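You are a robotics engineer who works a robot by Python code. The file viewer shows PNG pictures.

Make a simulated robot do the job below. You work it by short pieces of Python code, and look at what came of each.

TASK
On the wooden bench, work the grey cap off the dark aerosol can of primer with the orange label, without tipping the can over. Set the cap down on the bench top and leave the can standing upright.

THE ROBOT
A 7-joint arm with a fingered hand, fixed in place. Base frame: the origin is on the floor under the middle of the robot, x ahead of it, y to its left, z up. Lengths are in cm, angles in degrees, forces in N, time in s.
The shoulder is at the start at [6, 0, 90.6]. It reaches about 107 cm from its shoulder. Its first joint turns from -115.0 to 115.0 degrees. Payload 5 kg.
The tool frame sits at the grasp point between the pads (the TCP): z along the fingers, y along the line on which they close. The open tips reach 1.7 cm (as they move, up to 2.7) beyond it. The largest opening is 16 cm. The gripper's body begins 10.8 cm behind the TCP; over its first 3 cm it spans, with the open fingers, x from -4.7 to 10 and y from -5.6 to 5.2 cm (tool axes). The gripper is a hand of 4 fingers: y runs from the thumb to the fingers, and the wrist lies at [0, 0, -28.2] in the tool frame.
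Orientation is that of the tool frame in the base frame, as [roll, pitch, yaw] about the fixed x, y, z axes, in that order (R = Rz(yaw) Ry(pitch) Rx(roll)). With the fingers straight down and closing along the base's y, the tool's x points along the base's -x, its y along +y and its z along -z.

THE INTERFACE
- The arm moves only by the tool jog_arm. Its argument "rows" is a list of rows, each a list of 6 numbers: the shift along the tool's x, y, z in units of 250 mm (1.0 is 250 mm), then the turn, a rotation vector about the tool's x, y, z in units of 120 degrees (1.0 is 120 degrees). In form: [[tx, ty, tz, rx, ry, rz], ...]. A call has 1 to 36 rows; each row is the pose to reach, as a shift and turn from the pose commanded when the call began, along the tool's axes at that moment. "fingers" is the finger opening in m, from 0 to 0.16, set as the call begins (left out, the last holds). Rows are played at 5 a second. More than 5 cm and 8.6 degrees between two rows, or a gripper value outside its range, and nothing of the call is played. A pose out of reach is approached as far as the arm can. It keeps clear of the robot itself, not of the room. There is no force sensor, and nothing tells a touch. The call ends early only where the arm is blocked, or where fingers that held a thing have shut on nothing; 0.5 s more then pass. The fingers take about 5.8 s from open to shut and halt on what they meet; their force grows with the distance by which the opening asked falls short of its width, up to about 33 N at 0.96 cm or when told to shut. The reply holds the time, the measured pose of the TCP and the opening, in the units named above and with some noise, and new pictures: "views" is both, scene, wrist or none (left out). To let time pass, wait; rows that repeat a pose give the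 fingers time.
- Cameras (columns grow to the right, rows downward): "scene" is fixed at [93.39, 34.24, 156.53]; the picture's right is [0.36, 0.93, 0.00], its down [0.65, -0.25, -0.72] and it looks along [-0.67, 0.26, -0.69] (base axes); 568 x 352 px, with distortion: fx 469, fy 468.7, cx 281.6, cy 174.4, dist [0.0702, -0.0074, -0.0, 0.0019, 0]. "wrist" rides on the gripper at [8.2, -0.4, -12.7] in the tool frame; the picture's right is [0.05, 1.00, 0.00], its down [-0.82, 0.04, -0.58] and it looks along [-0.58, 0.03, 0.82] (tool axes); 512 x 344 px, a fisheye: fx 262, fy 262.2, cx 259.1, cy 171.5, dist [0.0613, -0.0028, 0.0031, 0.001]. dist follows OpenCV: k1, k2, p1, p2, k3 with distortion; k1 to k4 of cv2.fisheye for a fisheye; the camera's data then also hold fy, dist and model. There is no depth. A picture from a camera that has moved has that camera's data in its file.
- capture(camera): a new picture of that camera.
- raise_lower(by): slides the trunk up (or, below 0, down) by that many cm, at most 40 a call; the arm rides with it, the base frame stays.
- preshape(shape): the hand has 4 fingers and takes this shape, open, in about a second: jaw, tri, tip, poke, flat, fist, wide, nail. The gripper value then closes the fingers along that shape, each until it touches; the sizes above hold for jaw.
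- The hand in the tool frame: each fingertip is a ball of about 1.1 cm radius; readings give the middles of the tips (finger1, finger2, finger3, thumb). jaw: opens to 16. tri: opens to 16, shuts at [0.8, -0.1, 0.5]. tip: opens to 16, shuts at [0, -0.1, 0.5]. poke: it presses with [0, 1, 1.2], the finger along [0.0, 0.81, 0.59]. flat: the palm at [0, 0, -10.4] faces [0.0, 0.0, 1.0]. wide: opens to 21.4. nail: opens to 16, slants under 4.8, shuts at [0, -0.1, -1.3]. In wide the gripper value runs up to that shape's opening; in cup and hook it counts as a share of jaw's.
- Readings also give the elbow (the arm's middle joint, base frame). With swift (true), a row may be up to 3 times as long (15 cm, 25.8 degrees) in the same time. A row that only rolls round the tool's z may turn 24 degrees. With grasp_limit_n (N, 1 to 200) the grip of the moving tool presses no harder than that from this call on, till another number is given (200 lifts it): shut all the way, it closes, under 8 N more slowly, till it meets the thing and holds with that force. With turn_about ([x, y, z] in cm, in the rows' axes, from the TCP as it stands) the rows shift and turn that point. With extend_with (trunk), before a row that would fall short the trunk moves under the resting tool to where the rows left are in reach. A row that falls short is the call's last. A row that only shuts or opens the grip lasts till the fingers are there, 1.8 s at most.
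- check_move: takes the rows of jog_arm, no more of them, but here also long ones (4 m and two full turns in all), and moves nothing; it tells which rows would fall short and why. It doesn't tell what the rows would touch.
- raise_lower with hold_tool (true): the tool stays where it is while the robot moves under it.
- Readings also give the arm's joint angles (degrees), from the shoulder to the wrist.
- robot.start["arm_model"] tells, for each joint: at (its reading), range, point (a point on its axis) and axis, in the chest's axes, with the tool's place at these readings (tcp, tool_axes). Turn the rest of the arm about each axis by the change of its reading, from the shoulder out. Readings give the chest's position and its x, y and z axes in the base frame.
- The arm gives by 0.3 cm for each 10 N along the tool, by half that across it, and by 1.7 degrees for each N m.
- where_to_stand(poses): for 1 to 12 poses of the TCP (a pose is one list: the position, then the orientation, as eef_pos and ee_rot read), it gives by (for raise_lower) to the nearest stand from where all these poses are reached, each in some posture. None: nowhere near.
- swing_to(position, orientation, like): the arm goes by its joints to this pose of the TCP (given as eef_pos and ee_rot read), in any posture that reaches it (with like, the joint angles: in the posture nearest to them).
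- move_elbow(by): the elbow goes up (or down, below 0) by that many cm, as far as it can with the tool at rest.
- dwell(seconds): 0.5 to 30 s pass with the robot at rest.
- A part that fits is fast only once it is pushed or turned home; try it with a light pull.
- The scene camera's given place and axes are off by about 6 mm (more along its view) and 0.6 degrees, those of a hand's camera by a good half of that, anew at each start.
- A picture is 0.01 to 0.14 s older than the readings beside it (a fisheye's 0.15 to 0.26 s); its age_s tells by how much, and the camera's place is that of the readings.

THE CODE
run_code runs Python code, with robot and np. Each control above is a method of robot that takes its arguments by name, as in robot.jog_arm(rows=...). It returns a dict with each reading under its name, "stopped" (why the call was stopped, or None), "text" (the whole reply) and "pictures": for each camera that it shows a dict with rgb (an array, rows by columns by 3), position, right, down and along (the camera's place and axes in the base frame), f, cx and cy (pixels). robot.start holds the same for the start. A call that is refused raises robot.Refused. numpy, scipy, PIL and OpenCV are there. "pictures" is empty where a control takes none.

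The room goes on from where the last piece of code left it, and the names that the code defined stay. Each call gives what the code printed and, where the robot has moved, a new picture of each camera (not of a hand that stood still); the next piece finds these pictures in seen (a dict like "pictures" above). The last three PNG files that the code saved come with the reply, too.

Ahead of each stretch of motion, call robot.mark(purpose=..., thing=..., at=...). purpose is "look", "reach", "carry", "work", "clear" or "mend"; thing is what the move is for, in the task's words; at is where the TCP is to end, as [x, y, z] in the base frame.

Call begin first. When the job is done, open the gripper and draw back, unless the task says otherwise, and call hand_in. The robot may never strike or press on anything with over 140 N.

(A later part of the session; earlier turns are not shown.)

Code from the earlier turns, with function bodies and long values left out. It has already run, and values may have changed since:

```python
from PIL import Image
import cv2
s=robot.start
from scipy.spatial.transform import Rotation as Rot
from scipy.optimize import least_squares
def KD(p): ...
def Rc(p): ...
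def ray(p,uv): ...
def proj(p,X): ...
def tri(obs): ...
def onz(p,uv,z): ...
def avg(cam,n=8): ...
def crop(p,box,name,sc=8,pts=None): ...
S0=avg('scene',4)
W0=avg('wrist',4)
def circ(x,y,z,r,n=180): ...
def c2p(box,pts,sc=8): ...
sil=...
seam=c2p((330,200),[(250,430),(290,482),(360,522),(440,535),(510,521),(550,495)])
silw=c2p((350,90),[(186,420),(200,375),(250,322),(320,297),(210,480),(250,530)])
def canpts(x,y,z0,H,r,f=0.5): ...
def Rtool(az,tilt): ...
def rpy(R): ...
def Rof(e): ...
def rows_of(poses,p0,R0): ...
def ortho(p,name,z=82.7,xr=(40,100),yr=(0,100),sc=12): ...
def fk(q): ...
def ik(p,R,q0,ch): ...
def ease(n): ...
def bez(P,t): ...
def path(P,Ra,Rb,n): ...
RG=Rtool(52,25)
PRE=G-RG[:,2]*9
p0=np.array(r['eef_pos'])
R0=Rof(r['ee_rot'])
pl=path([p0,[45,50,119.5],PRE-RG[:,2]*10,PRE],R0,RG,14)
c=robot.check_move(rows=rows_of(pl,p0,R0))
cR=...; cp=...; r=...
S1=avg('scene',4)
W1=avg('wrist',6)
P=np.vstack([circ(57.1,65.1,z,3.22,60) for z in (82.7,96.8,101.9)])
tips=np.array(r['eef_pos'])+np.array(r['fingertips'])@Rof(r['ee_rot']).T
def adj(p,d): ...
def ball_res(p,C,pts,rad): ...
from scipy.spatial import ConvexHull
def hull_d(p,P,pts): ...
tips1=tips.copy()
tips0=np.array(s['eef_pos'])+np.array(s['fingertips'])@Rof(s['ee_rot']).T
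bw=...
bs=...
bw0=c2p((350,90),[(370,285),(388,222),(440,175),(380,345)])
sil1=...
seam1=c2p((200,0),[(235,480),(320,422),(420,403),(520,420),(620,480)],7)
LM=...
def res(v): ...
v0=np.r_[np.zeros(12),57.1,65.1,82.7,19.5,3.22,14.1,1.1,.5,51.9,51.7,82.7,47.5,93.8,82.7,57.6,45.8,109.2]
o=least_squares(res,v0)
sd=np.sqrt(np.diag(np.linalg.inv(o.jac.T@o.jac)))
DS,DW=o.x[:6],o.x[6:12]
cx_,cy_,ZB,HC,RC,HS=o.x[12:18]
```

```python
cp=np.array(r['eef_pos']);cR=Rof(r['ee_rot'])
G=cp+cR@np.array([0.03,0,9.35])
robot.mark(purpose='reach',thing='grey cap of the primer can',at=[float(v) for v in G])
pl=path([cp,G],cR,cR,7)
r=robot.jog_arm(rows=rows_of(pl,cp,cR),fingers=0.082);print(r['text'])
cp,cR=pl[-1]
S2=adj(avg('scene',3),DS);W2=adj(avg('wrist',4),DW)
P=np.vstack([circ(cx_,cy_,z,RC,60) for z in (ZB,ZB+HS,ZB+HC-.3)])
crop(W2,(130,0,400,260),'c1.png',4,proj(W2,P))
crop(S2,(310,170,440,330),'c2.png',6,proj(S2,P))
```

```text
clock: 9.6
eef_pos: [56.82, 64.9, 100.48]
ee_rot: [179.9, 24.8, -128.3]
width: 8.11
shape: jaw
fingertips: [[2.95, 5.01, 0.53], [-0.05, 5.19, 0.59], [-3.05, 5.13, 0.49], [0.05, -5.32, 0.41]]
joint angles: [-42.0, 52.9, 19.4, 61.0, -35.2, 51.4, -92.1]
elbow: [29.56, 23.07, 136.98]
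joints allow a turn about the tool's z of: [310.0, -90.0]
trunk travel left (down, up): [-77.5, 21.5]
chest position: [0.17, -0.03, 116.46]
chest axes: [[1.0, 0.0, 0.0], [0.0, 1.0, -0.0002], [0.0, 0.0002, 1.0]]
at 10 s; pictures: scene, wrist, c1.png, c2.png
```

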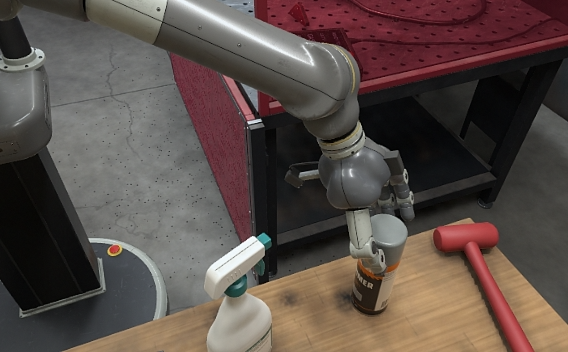

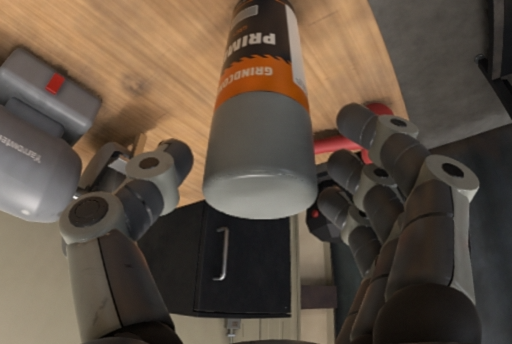

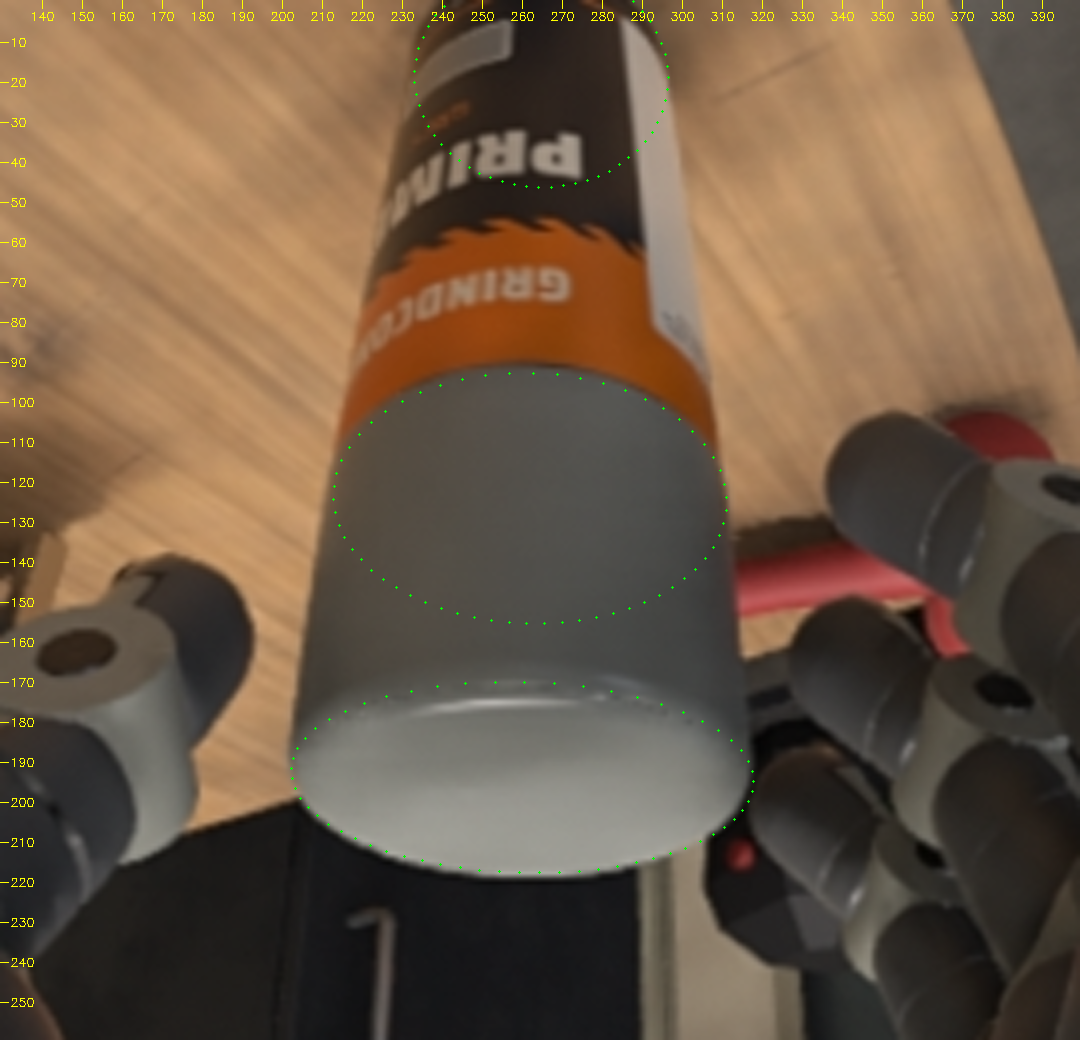

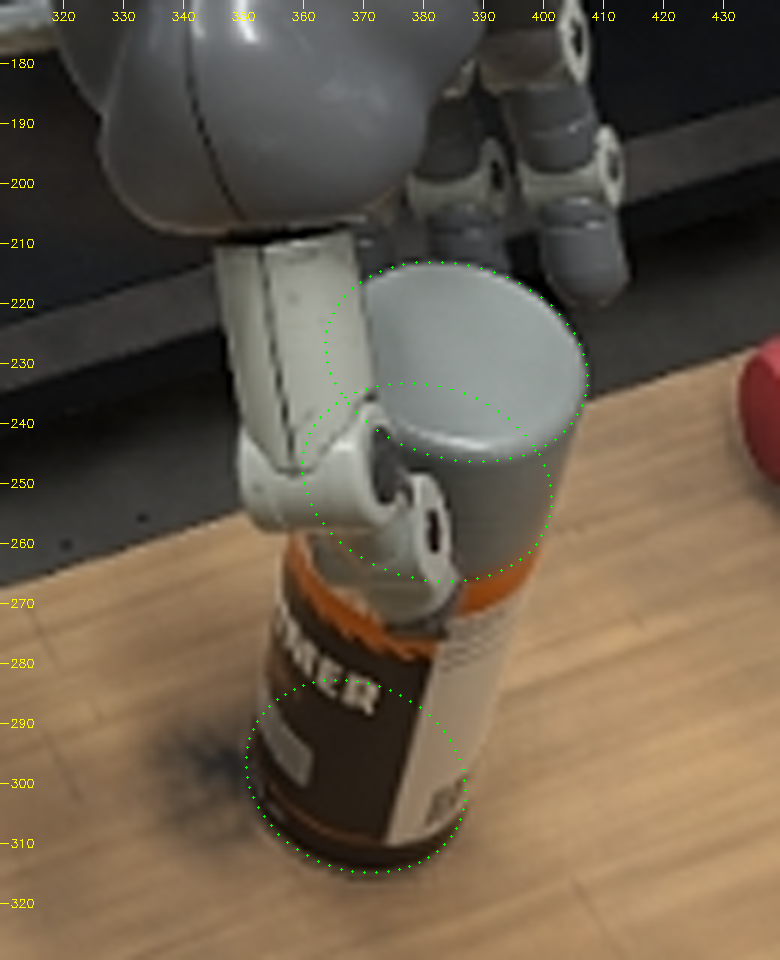

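```python
r=robot.jog_arm(rows=[[0]*6],fingers=0.0);print(r['text'])
def look(tag=''):
    global S3,W3
    S3=adj(avg('scene',3),DS);W3=adj(avg('wrist',3),DW)
    P=np.vstack([circ(cx_,cy_,z,RC,60) for z in (ZB,ZB+HS,ZB+HC-.3)])
    crop(W3,(130,0,400,260),'c1.png',4,proj(W3,P))
    crop(S3,(310,170,440,330),'c2.png',6,proj(S3,P))
look()
```

```text
clock: 12.8
eef_pos: [56.88, 64.94, 100.43]
ee_rot: [180.0, 24.7, -128.3]
width: 5.25
shape: jaw
fingertips: [[2.95, 3.07, 0.61], [0.04, 4.09, 0.6], [-2.99, 2.88, 0.64], [-0.06, -4.03, 0.34]]
joint angles: [-42.0, 53.1, 19.5, 60.6, -35.2, 51.8, -92.4]
elbow: [29.83, 23.38, 136.93]
joints allow a turn about the tool's z of: [310.0, -90.0]
trunk travel left (down, up): [-77.5, 21.5]
chest position: [0.2, 0.01, 116.45]
chest axes: [[1.0, 0.0, -0.0003], [0.0, 1.0, -0.0005], [0.0003, 0.0005, 1.0]]
at 13 s; pictures: scene, wrist, c1.png, c2.png
```

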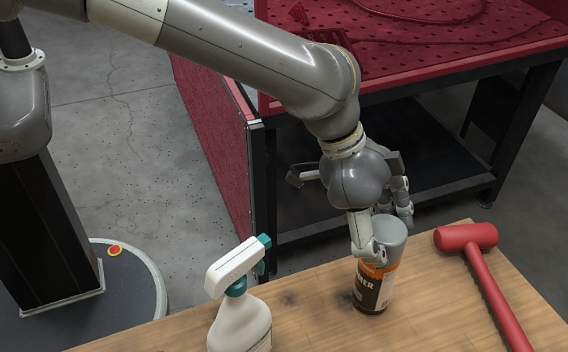

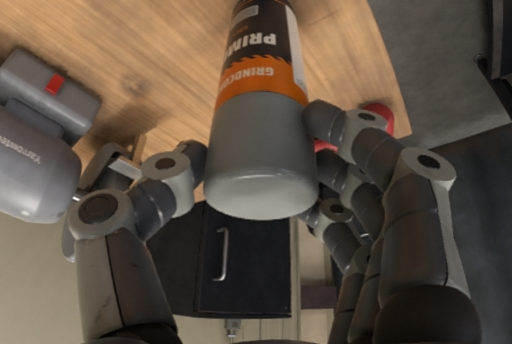

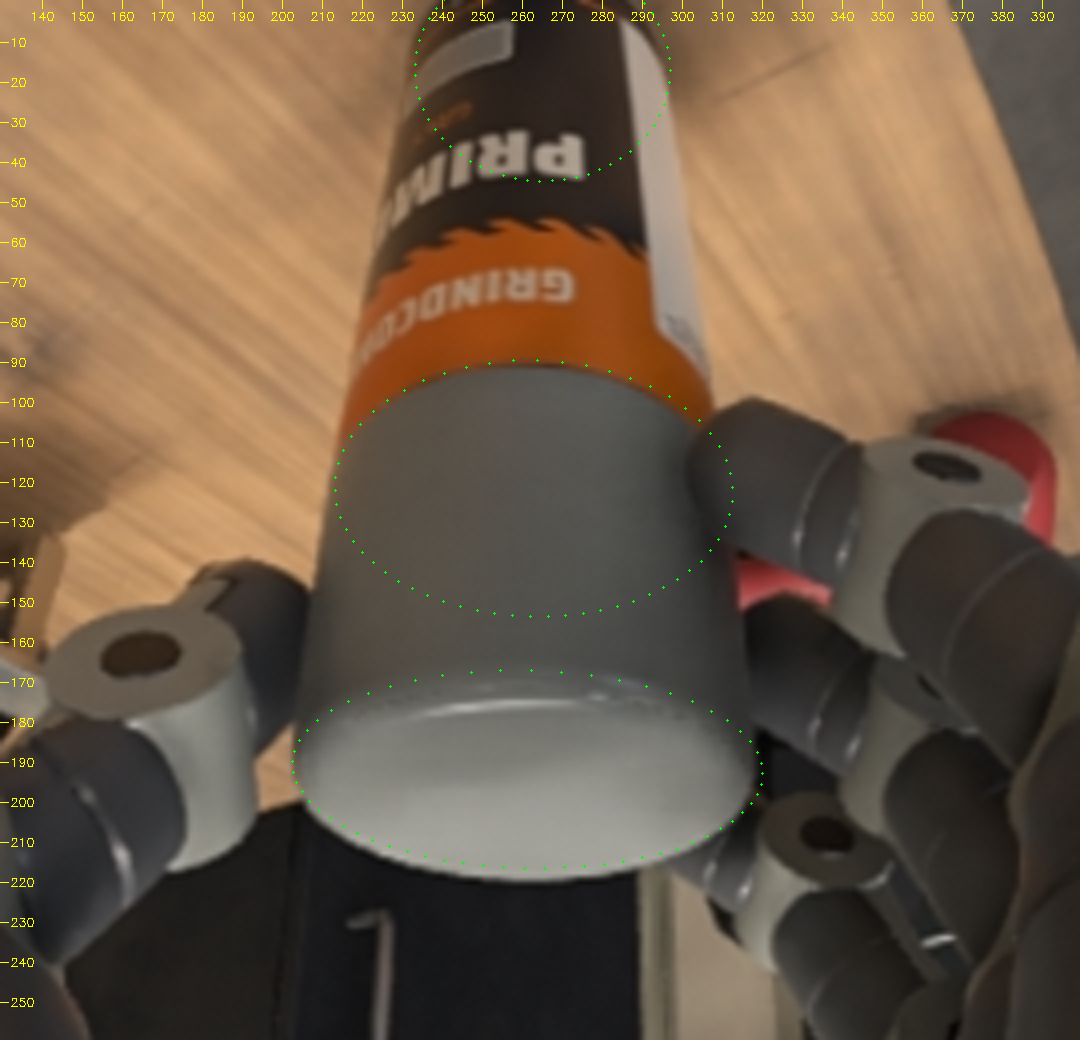

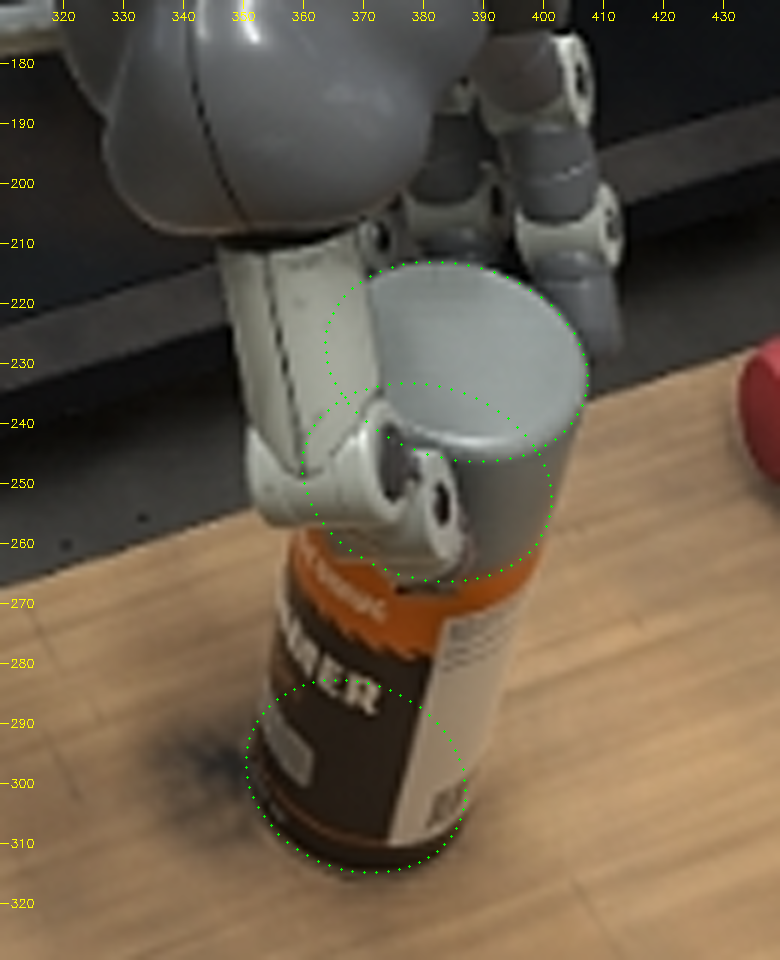

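```python
Wg=W3;Sg=S3
gp,gR=cp.copy(),cR.copy()
AX=np.array([cx_,cy_,ZB+HS])
def cap_pose(d=(0,0,0),rv=(0,0,0),piv=None):
    piv=AX if piv is None else np.array(piv,float)
    Q=Rot.from_rotvec(np.array(rv,float),degrees=True).as_matrix()
    return piv+Q@(gp-piv)+np.array(d),Q@gR
def go(pl,**k):
    global cp,cR,r
    r=robot.jog_arm(rows=rows_of(pl,cp,cR),**k);cp,cR=pl[-1];print(r['text']);print('aim',cp.round(2),np.round(rpy(cR),1))
pl=[cap_pose((0,0,0.8*t),(0,0,8*np.sin(2*np.pi*t))) for t in np.arange(1,13)/12]
robot.mark(purpose='work',thing='grey cap of the primer can',at=[float(v) for v in pl[-1][0]])
go(pl);look()
```

```text
clock: 16.3
eef_pos: [56.9, 64.75, 101.31]
ee_rot: [180.0, 24.9, -128.2]
width: 5.24
shape: jaw
fingertips: [[2.95, 3.07, 0.61], [0.04, 4.09, 0.6], [-2.99, 2.88, 0.64], [-0.06, -4.03, 0.34]]
joint angles: [-41.8, 52.3, 19.7, 60.9, -35.2, 52.1, -92.8]
elbow: [29.69, 23.02, 137.11]
joints allow a turn about the tool's z of: [310.0, -90.0]
trunk travel left (down, up): [-77.5, 21.5]
chest position: [0.2, 0.01, 116.45]
chest axes: [[1.0, 0.0, -0.0003], [0.0, 1.0, -0.0005], [0.0003, 0.0005, 1.0]]
aim [ 56.9   64.9  101.44] [-180.    24.8 -128.2]
at 16 s; pictures: scene, wrist, c1.png, c2.png
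```

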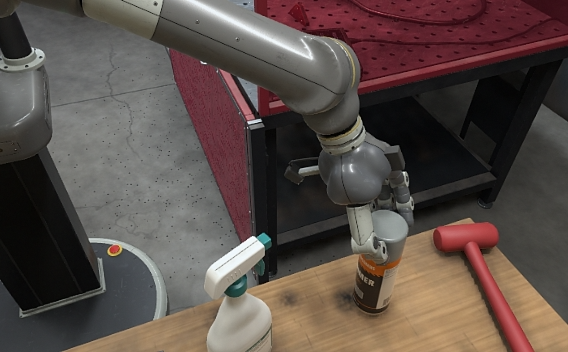

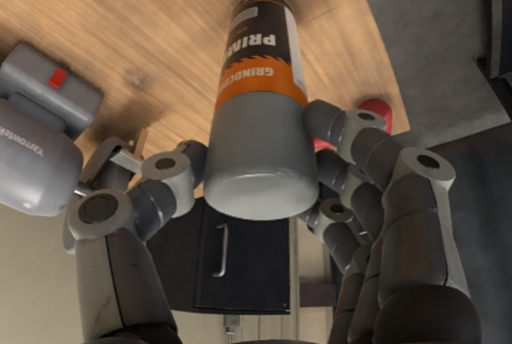

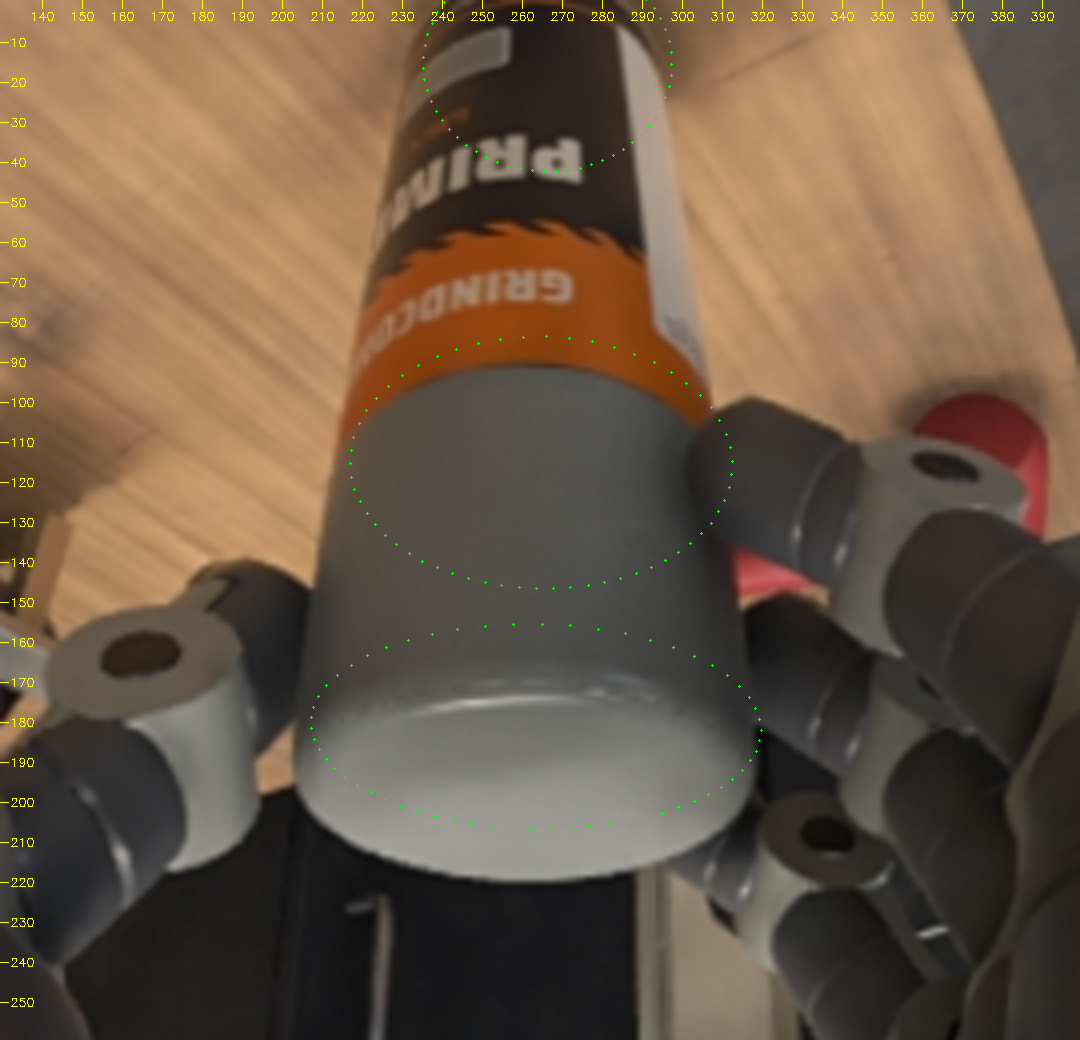

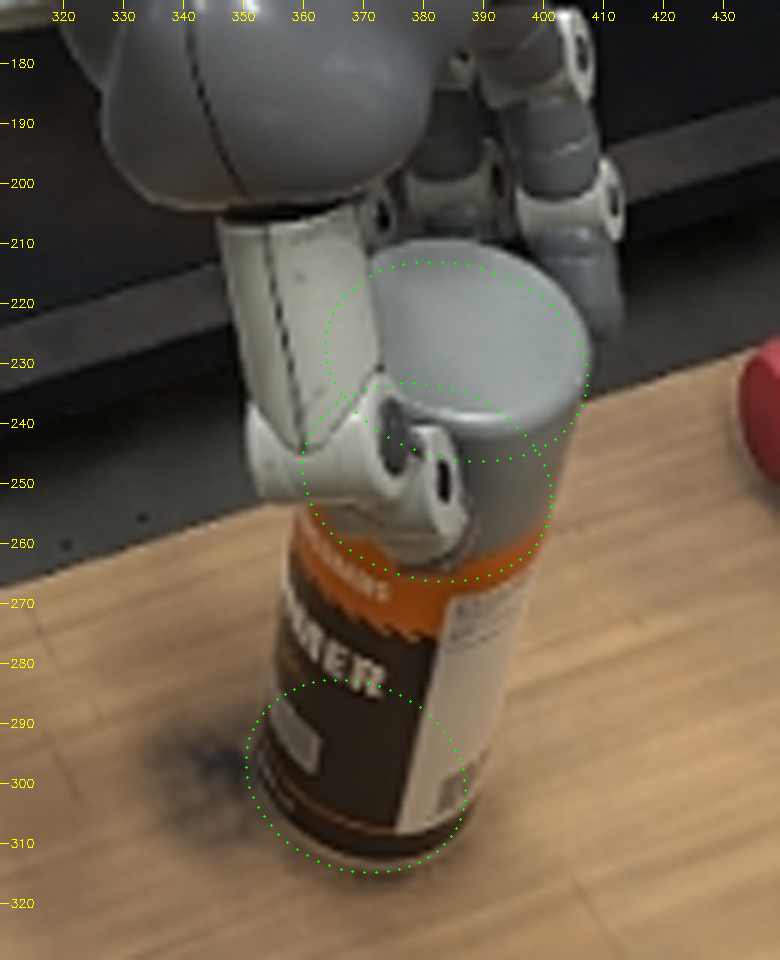

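```python
er=np.array([np.cos(np.radians(52)),np.sin(np.radians(52)),0]);et=np.array([-er[1],er[0],0])
pl=[cap_pose((0,0,z)) for z in (0.45,0.1,-0.05)]+[cap_pose((0,0,-0.05),er*a) for a in (1.2,2.4,3.6,4.8,6)]
robot.mark(purpose='work',thing='grey cap of the primer can',at=[float(v) for v in pl[-1][0]])
go(pl);look()
```

```text
clock: 18.4
eef_pos: [57.39, 64.4, 100.5]
ee_rot: [174.2, 24.8, -130.6]
width: 5.23
shape: jaw
fingertips: [[2.95, 3.07, 0.61], [0.04, 4.09, 0.6], [-2.99, 2.88, 0.64], [0.05, -4.13, 0.31]]
joint angles: [-37.5, 53.4, 23.6, 61.3, -31.5, 50.6, -95.5]
elbow: [31.37, 21.62, 136.83]
joints allow a turn about the tool's z of: [310.0, -80.0]
trunk travel left (down, up): [-77.5, 21.5]
chest position: [0.18, -0.02, 116.46]
chest axes: [[1.0, -0.0002, -0.0001], [0.0002, 1.0, -0.0003], [0.0001, 0.0003, 1.0]]
aim [ 57.16  64.69 100.59] [ 173.4   24.6 -131. ]
at 18 s; pictures: scene, wrist, c1.png, c2.png
```

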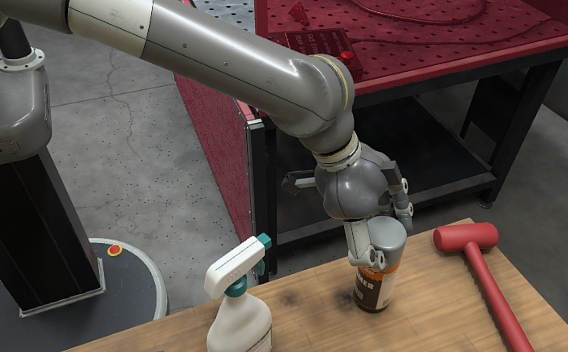

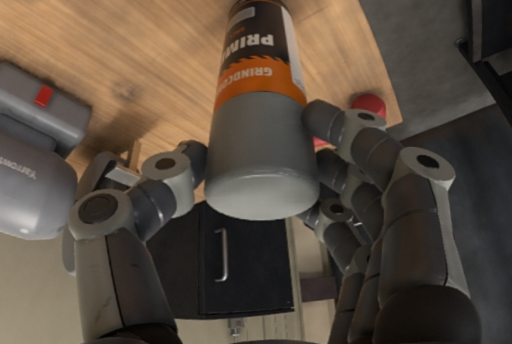

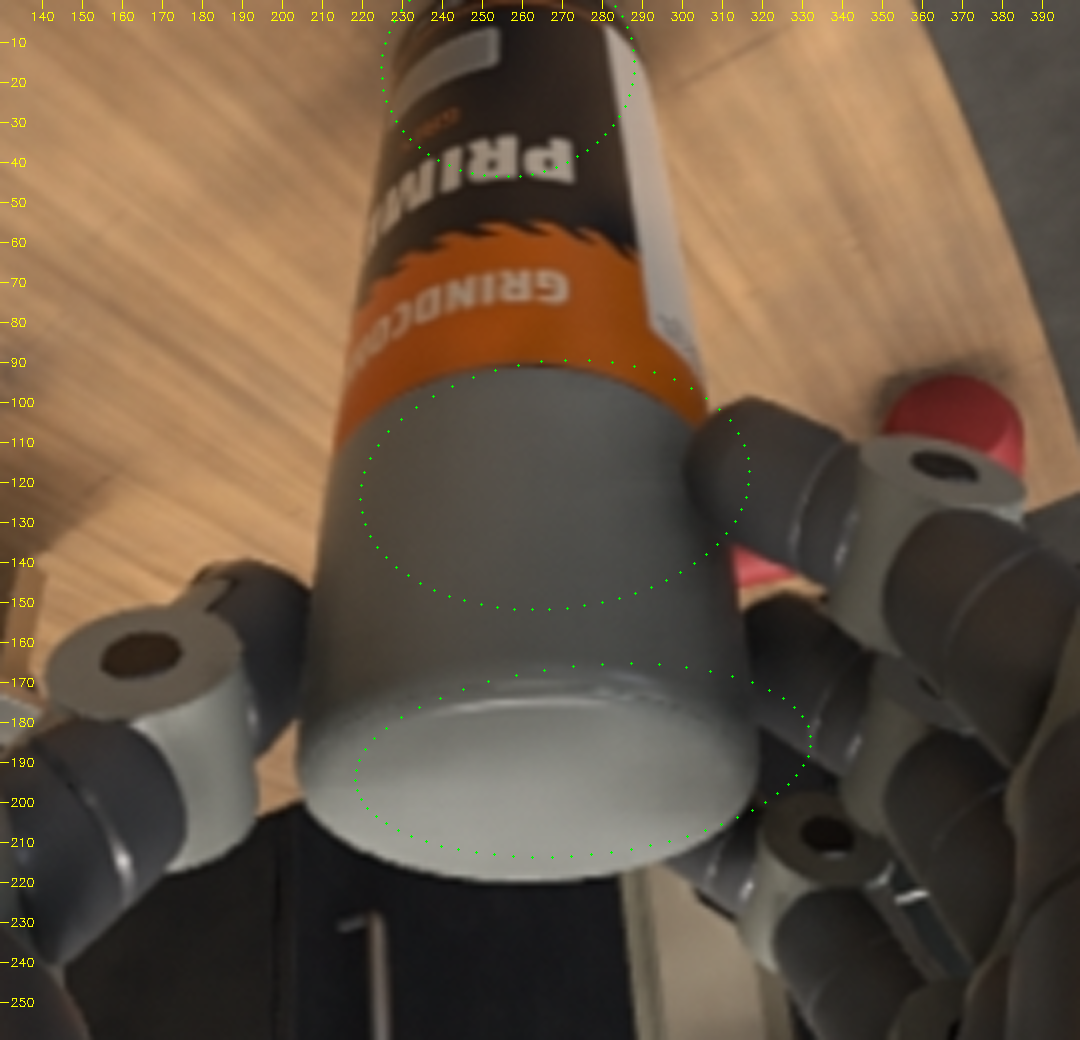

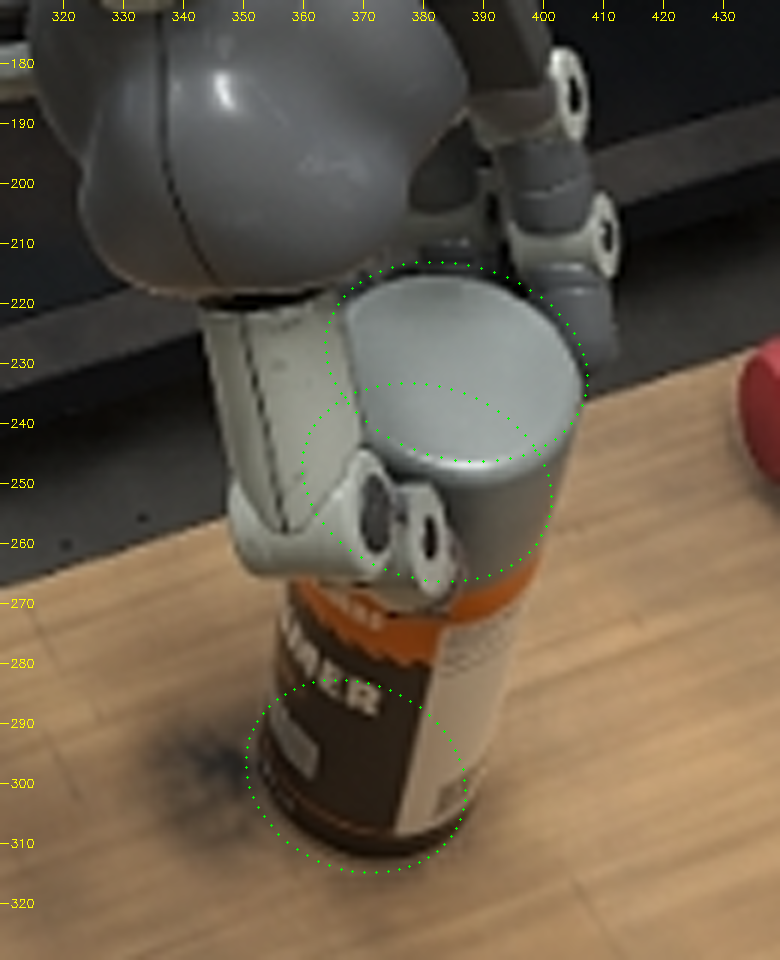

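```python
from scipy.ndimage import map_coordinates,gaussian_filter1d
def edge_x(p,y,x0,x1):
    im=p['rgb'].astype(float)[y-1:y+2].mean(0)
    g=np.linalg.norm(gaussian_filter1d(im,1,axis=0,order=1),axis=1)
    i=x0+np.argmax(g[x0:x1]);return i+0.5*(g[i-1]-g[i+1])/(g[i-1]-2*g[i]+g[i+1])
def cmp(A,B):
    for y in [20,35,50,65,85,100,115,125,135,195]:
        xl=int(np.interp(y,[20,110,195],[233,213.5,203]));xr=int(np.interp(y,[20,100],[297,307]))
        print(y,'L',round(edge_x(B,y,xl-7,xl+7)-edge_x(A,y,xl-7,xl+7),2),'R',round(edge_x(B,y,xr-6,xr+7)-edge_x(A,y,xr-6,xr+7),2) if y<100 else '')
cmp(Wg,W3)
a=np.hstack([cv2.resize(w['rgb'][60:150,200:330],None,fx=6,fy=6,interpolation=cv2.INTER_CUBIC) for w in (Wg,W3)])
Image.fromarray(a).save('c1.png')
d=np.clip(128+3*(W3['rgb'].astype(float)-Wg['rgb']),0,255).astype(np.uint8)
Image.fromarray(cv2.resize(d[0:240,160:360],None,fx=4,fy=4,interpolation=cv2.INTER_CUBIC)).save('c2.png')
```

```text
20 L 9.56 R -4.62
35 L -2.99 R -3.17
50 L -9.43 R -3.16
65 L -1.85 R -2.89
85 L -1.18 R -2.03
100 L -1.06 R 
115 L -0.73 R 
125 L -0.57 R 
135 L -0.26 R 
195 L 0.67 R
at 18 s; pictures: c1.png, c2.png
```

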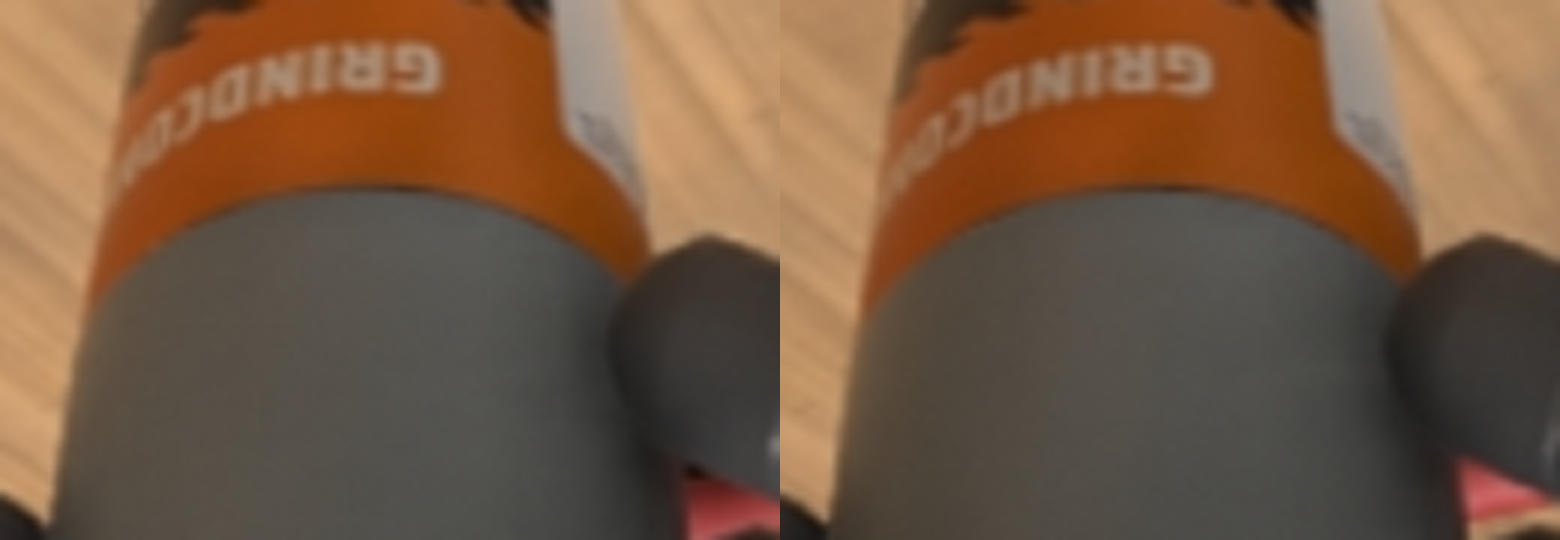

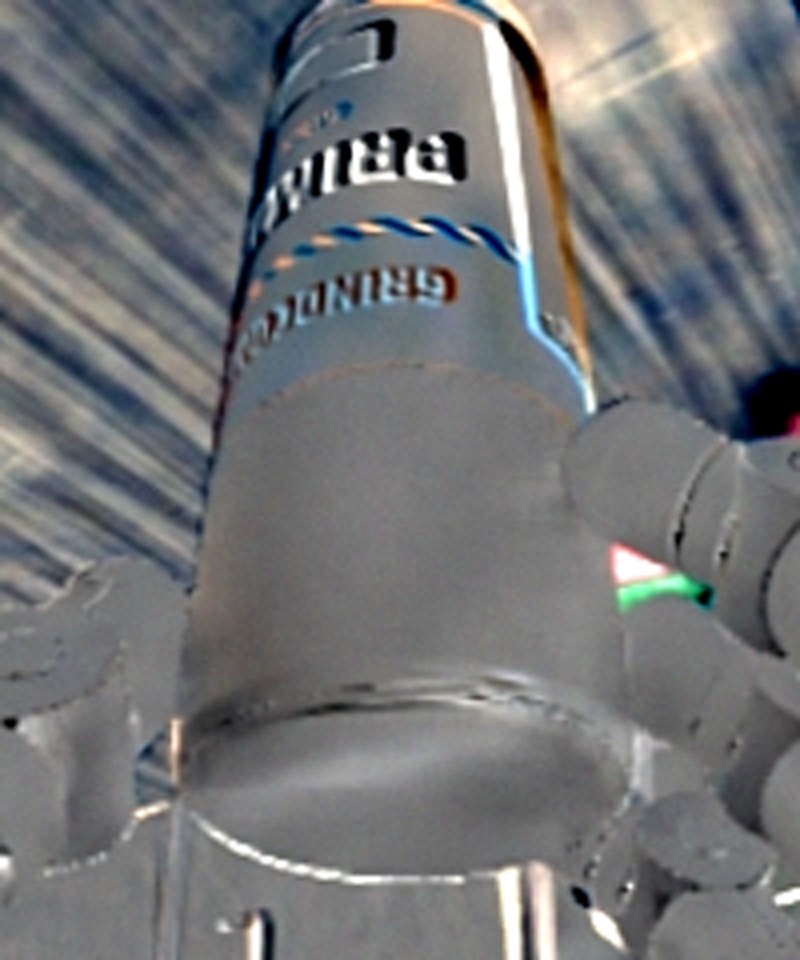

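```python
pl=[cap_pose((0,0,z),er*a) for a,z in [(4,-.15),(2,-.25),(0,-.35),(-1.5,-.35),(-3,-.35),(-4.5,-.35),(-6,-.35)]]
robot.mark(purpose='work',thing='grey cap of the primer can',at=[float(v) for v in pl[-1][0]])
go(pl);look();cmp(Wg,W3)
```

```text
clock: 20.2
eef_pos: [56.26, 65.18, 100.49]
ee_rot: [-175.3, 25.1, -126.0]
width: 5.26
shape: jaw
fingertips: [[2.95, 3.07, 0.61], [0.01, 3.99, 0.53], [-3.03, 2.75, 0.65], [0.03, -4.05, 0.39]]
joint angles: [-45.6, 52.3, 16.2, 61.5, -38.4, 51.4, -89.1]
elbow: [28.44, 24.37, 137.13]
joints allow a turn about the tool's z of: [310.0, -90.0]
trunk travel left (down, up): [-77.5, 21.5]
chest position: [0.12, -0.04, 116.46]
chest axes: [[1.0, 0.0, 0.0005], [0.0, 1.0, -0.0001], [-0.0005, 0.0001, 1.0]]
aim [ 56.64  65.11 100.26] [-173.4   24.7 -125.4]
20 L 5.15 R -5.19
35 L 4.48 R -6.34
50 L -3.18 R -8.37
65 L 3.31 R -4.37
85 L 2.48 R 0.56
100 L 1.9 R 
115 L 1.06 R 
125 L 0.7 R 
135 L 0.6 R 
195 L -2.08 R
at 20 s; pictures: scene, wrist, c1.png, c2.png
```

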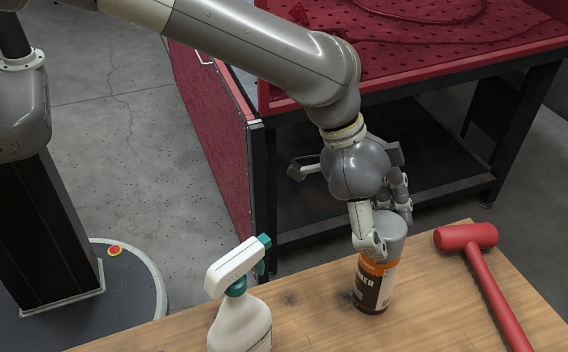

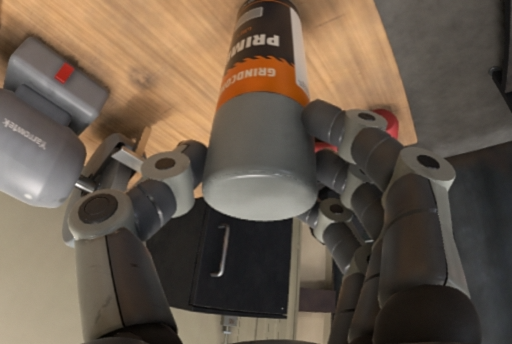

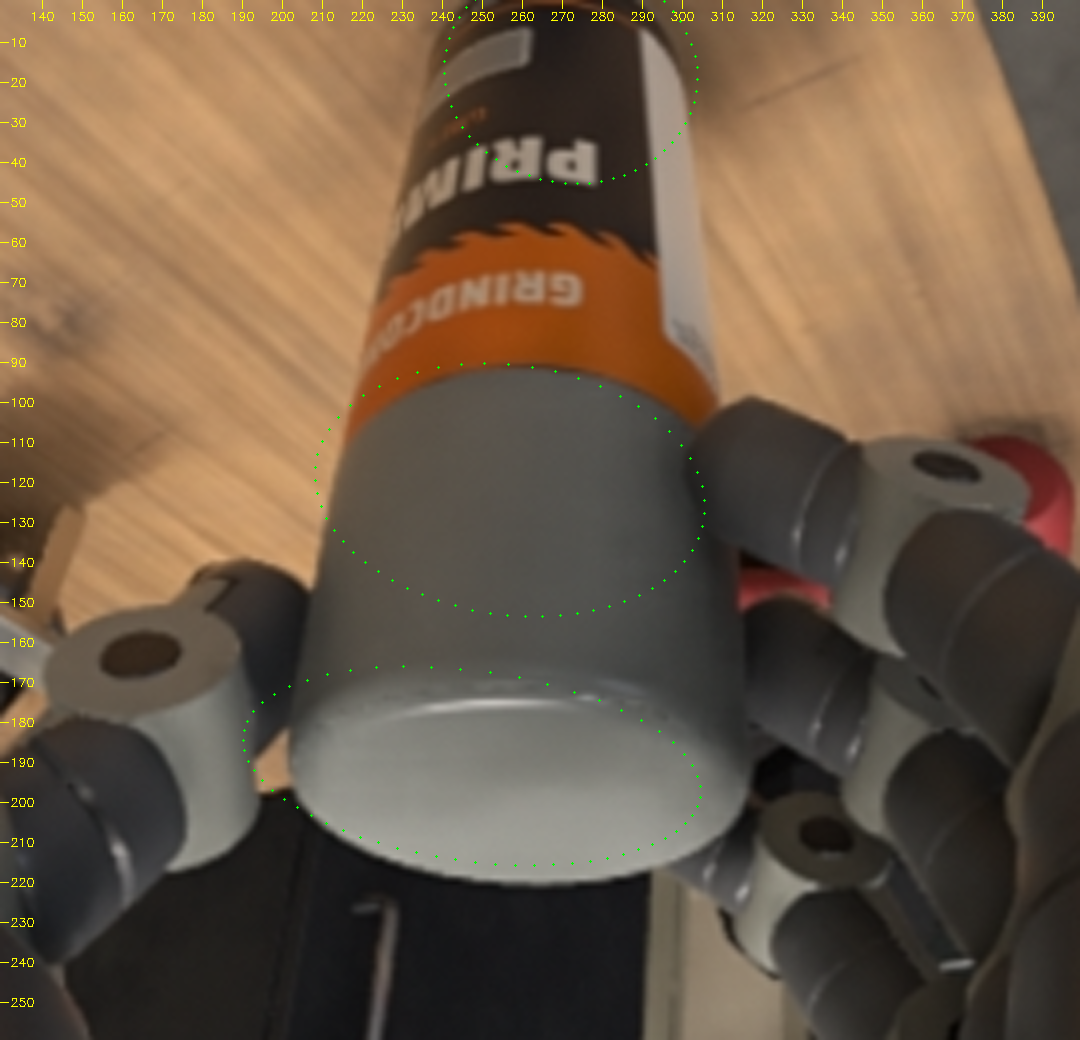

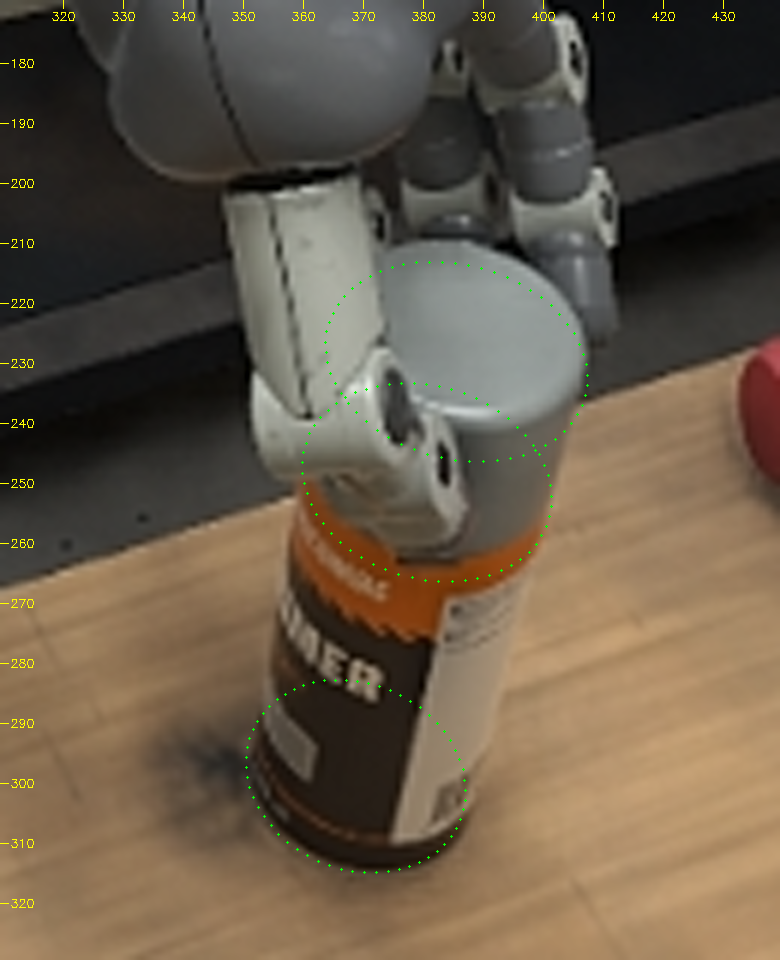

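```python
def force():
    d=np.array(r['chest position'])-[0.172,-0.03,116.46];z=np.array(r['chest axes'][2])-[0.00003,0.0002,1]
    print('load in can weights: down-on-hand',round(d@er/.048,2),round(z@er/.00044,2),'side',round(d@et/.048,2),round(z@et/.00044,2))
pl=[cap_pose(et*l+[0,0,z],er*a) for a,z,l in [(-6.5,-.55,0),(-7.5,-.75,-.05),(-8.7,-.8,-.15),(-10,-.8,-.25)]]
robot.mark(purpose='work',thing='grey cap of the primer can',at=[float(v) for v in pl[-1][0]])
go(pl);look();cmp(Wg,W3);force()
```

```text
clock: 21.4
eef_pos: [56.11, 65.27, 100.45]
ee_rot: [-172.0, 25.0, -124.6]
width: 5.32
shape: jaw
fingertips: [[2.94, 3.05, 0.58], [0.05, 4.09, 0.51], [-3.0, 2.71, 0.52], [-0.05, -4.22, 0.47]]
joint angles: [-48.0, 52.4, 14.0, 61.2, -40.6, 52.1, -87.6]
elbow: [27.27, 25.13, 137.35]
joints allow a turn about the tool's z of: [310.0, -90.0]
trunk travel left (down, up): [-77.5, 21.5]
chest position: [0.0, 0.08, 116.61]
chest axes: [[1.0, 0.0004, 0.0008], [-0.0004, 1.0, 0.0003], [-0.0008, -0.0003, 1.0]]
aim [56.66 65.09 99.77] [-169.    24.4 -123.6]
20 L 1.16 R -0.03
35 L 5.48 R -2.14
50 L 0.81 R -4.52
65 L 6.02 R -6.62
85 L 4.52 R -11.46
100 L 3.17 R 
115 L 1.53 R 
125 L 1.0 R 
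135 L 0.24 R 
195 L -2.78 R 
load in can weights: down-on-hand -0.4 -2.06 side 4.23 0.79
at 21 s; pictures: scene, wrist, c1.png, c2.png
```

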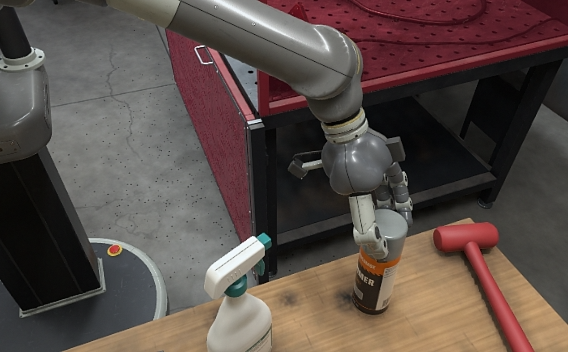

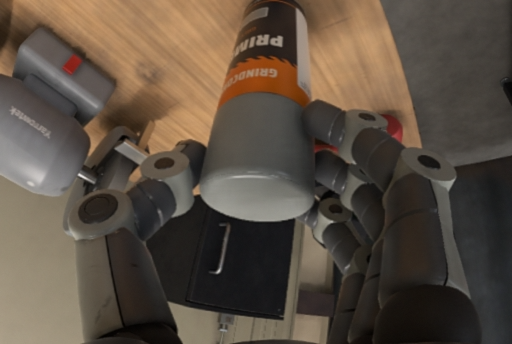

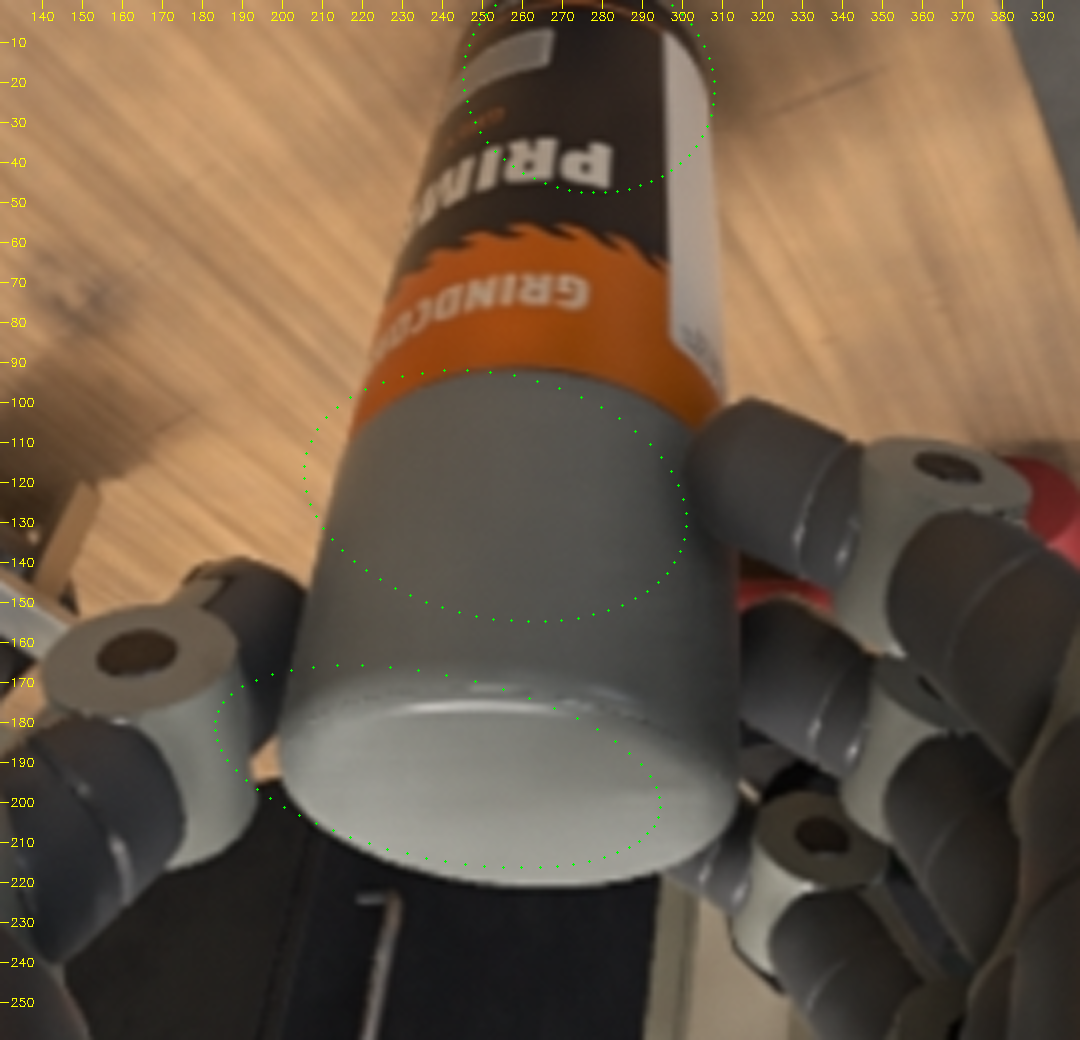

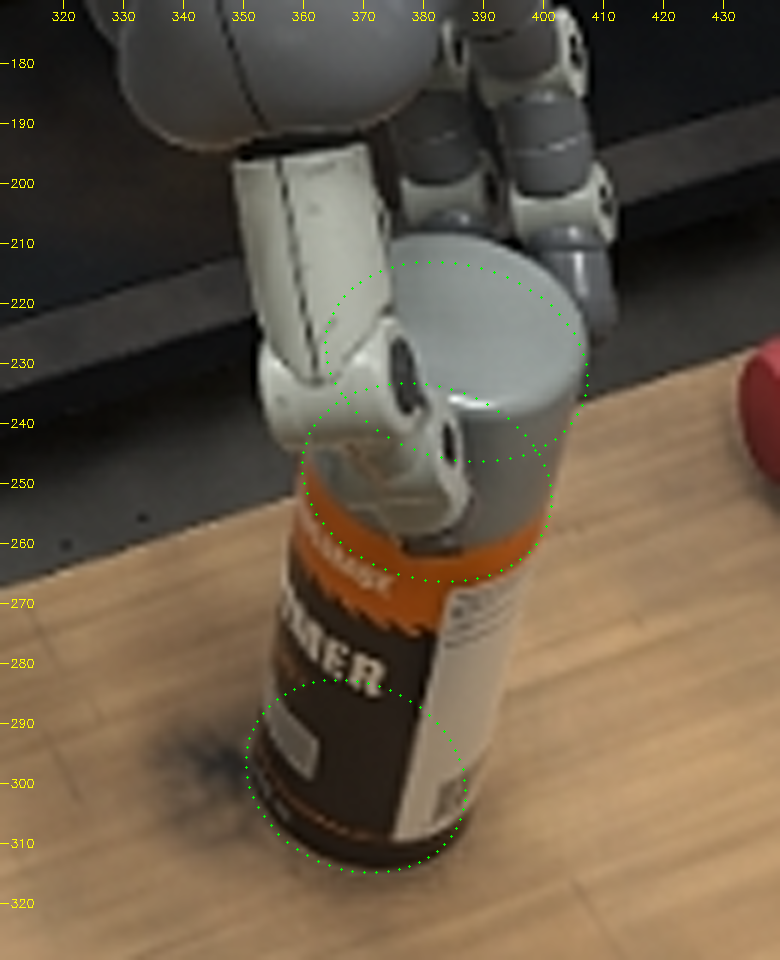

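```python
Wt=W3
def cyl_pts(q,h0,h1,f):
    # q: shift(3), tilt about er, et (deg), about seam centre, in grip-time frame
    P=canpts(cx_,cy_,ZB+h0,h1-h0,RC,f)
    Q=Rot.from_rotvec(er*q[3]+et*q[4],degrees=True).as_matrix()
    return (P-AX)@Q.T+AX+er*q[0]+et*q[1]+[0,0,q[2]]
def find_edges(img,cam,P,keep,w=3.5):
    u=proj(cam,P);h=u[ConvexHull(u).vertices];out=[]
    h=np.vstack([h,h[:1]]);L=np.r_[0,np.cumsum(np.linalg.norm(np.diff(h,axis=0),axis=1))]
    f=lambda t:np.array([np.interp(t,L,h[:,0]),np.interp(t,L,h[:,1])])
    im=img.astype(float)
    for t in np.arange(1,L[-1]-1,1.5):
        a=f(t)
        if not keep(a):continue
        d=f(t+1)-f(t-1);n=np.array([d[1],-d[0]])/np.linalg.norm(d)
        ss=np.arange(-w-2,w+2.01,.1);xy=a+ss[:,None]*n
        pr=np.array([map_coordinates(im[...,c],[xy[:,1],xy[:,0]],order=1) for c in range(3)])
        g=np.linalg.norm(gaussian_filter1d(pr,7,axis=1,order=1),axis=0)[20:-20];i=np.argmax(g)
        if 0<i<len(g)-1 and g[i]>.5: out.append(xy[20+i])
    return np.array(out)
kcap=lambda a:(a[1]<104 and 222<a[0]<297) or (a[0]<230 and 126<a[1]<143) or (a[1]>198 and 204<a[0]<312) or (a[0]<230 and 182<a[1]<194) or (a[0]>300 and 141<a[1]<149)
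kcan=lambda a:(a[0]<250 and 24<a[1]<102) or (a[0]>285 and 28<a[1]<92)
def fit2(p,q0=None,draw=False):
    Q=[];E=[]
    q=np.zeros(5) if q0 is None else np.array(q0,float)
    for (h0,h1,f,k) in [(HS,HC,.4,kcap),(0,HS,.01,kcan)]:
        for it in range(3):
            e=find_edges(p['rgb'],Wg,cyl_pts(q,h0,h1,f),k,3 if it==0 else 2);z=q[2]
            q=least_squares(lambda q:np.r_[hull_d(Wg,cyl_pts(q,h0,h1,f),e),(q[2]-z)*(100 if h0==0 else 0)],q,loss='soft_l1',f_scale=.2).x
        Q.append(q.copy());E.append(e)
    if draw:crop(p,(180,0,340,230),'c1.png',5,np.vstack(E))
    return np.array(Q)
np.set_printoptions(suppress=True)
Fg=fit2(Wg);Ft=fit2(Wt,Fg[0]+[0,.08,.05,3.8,0],True)
print(Fg.round(2));print((Ft-Fg).round(2))
```

```text
[[ 0.13 -0.11 -0.04 -0.7  -0.81]
 [ 0.03 -0.1  -0.04 -0.15  0.27]]
[[ 0.02  0.11  0.09  4.07 -0.41]
 [ 0.01  0.12  0.09  3.89 -0.88]]
at 21 s; pictures: c1.png
```

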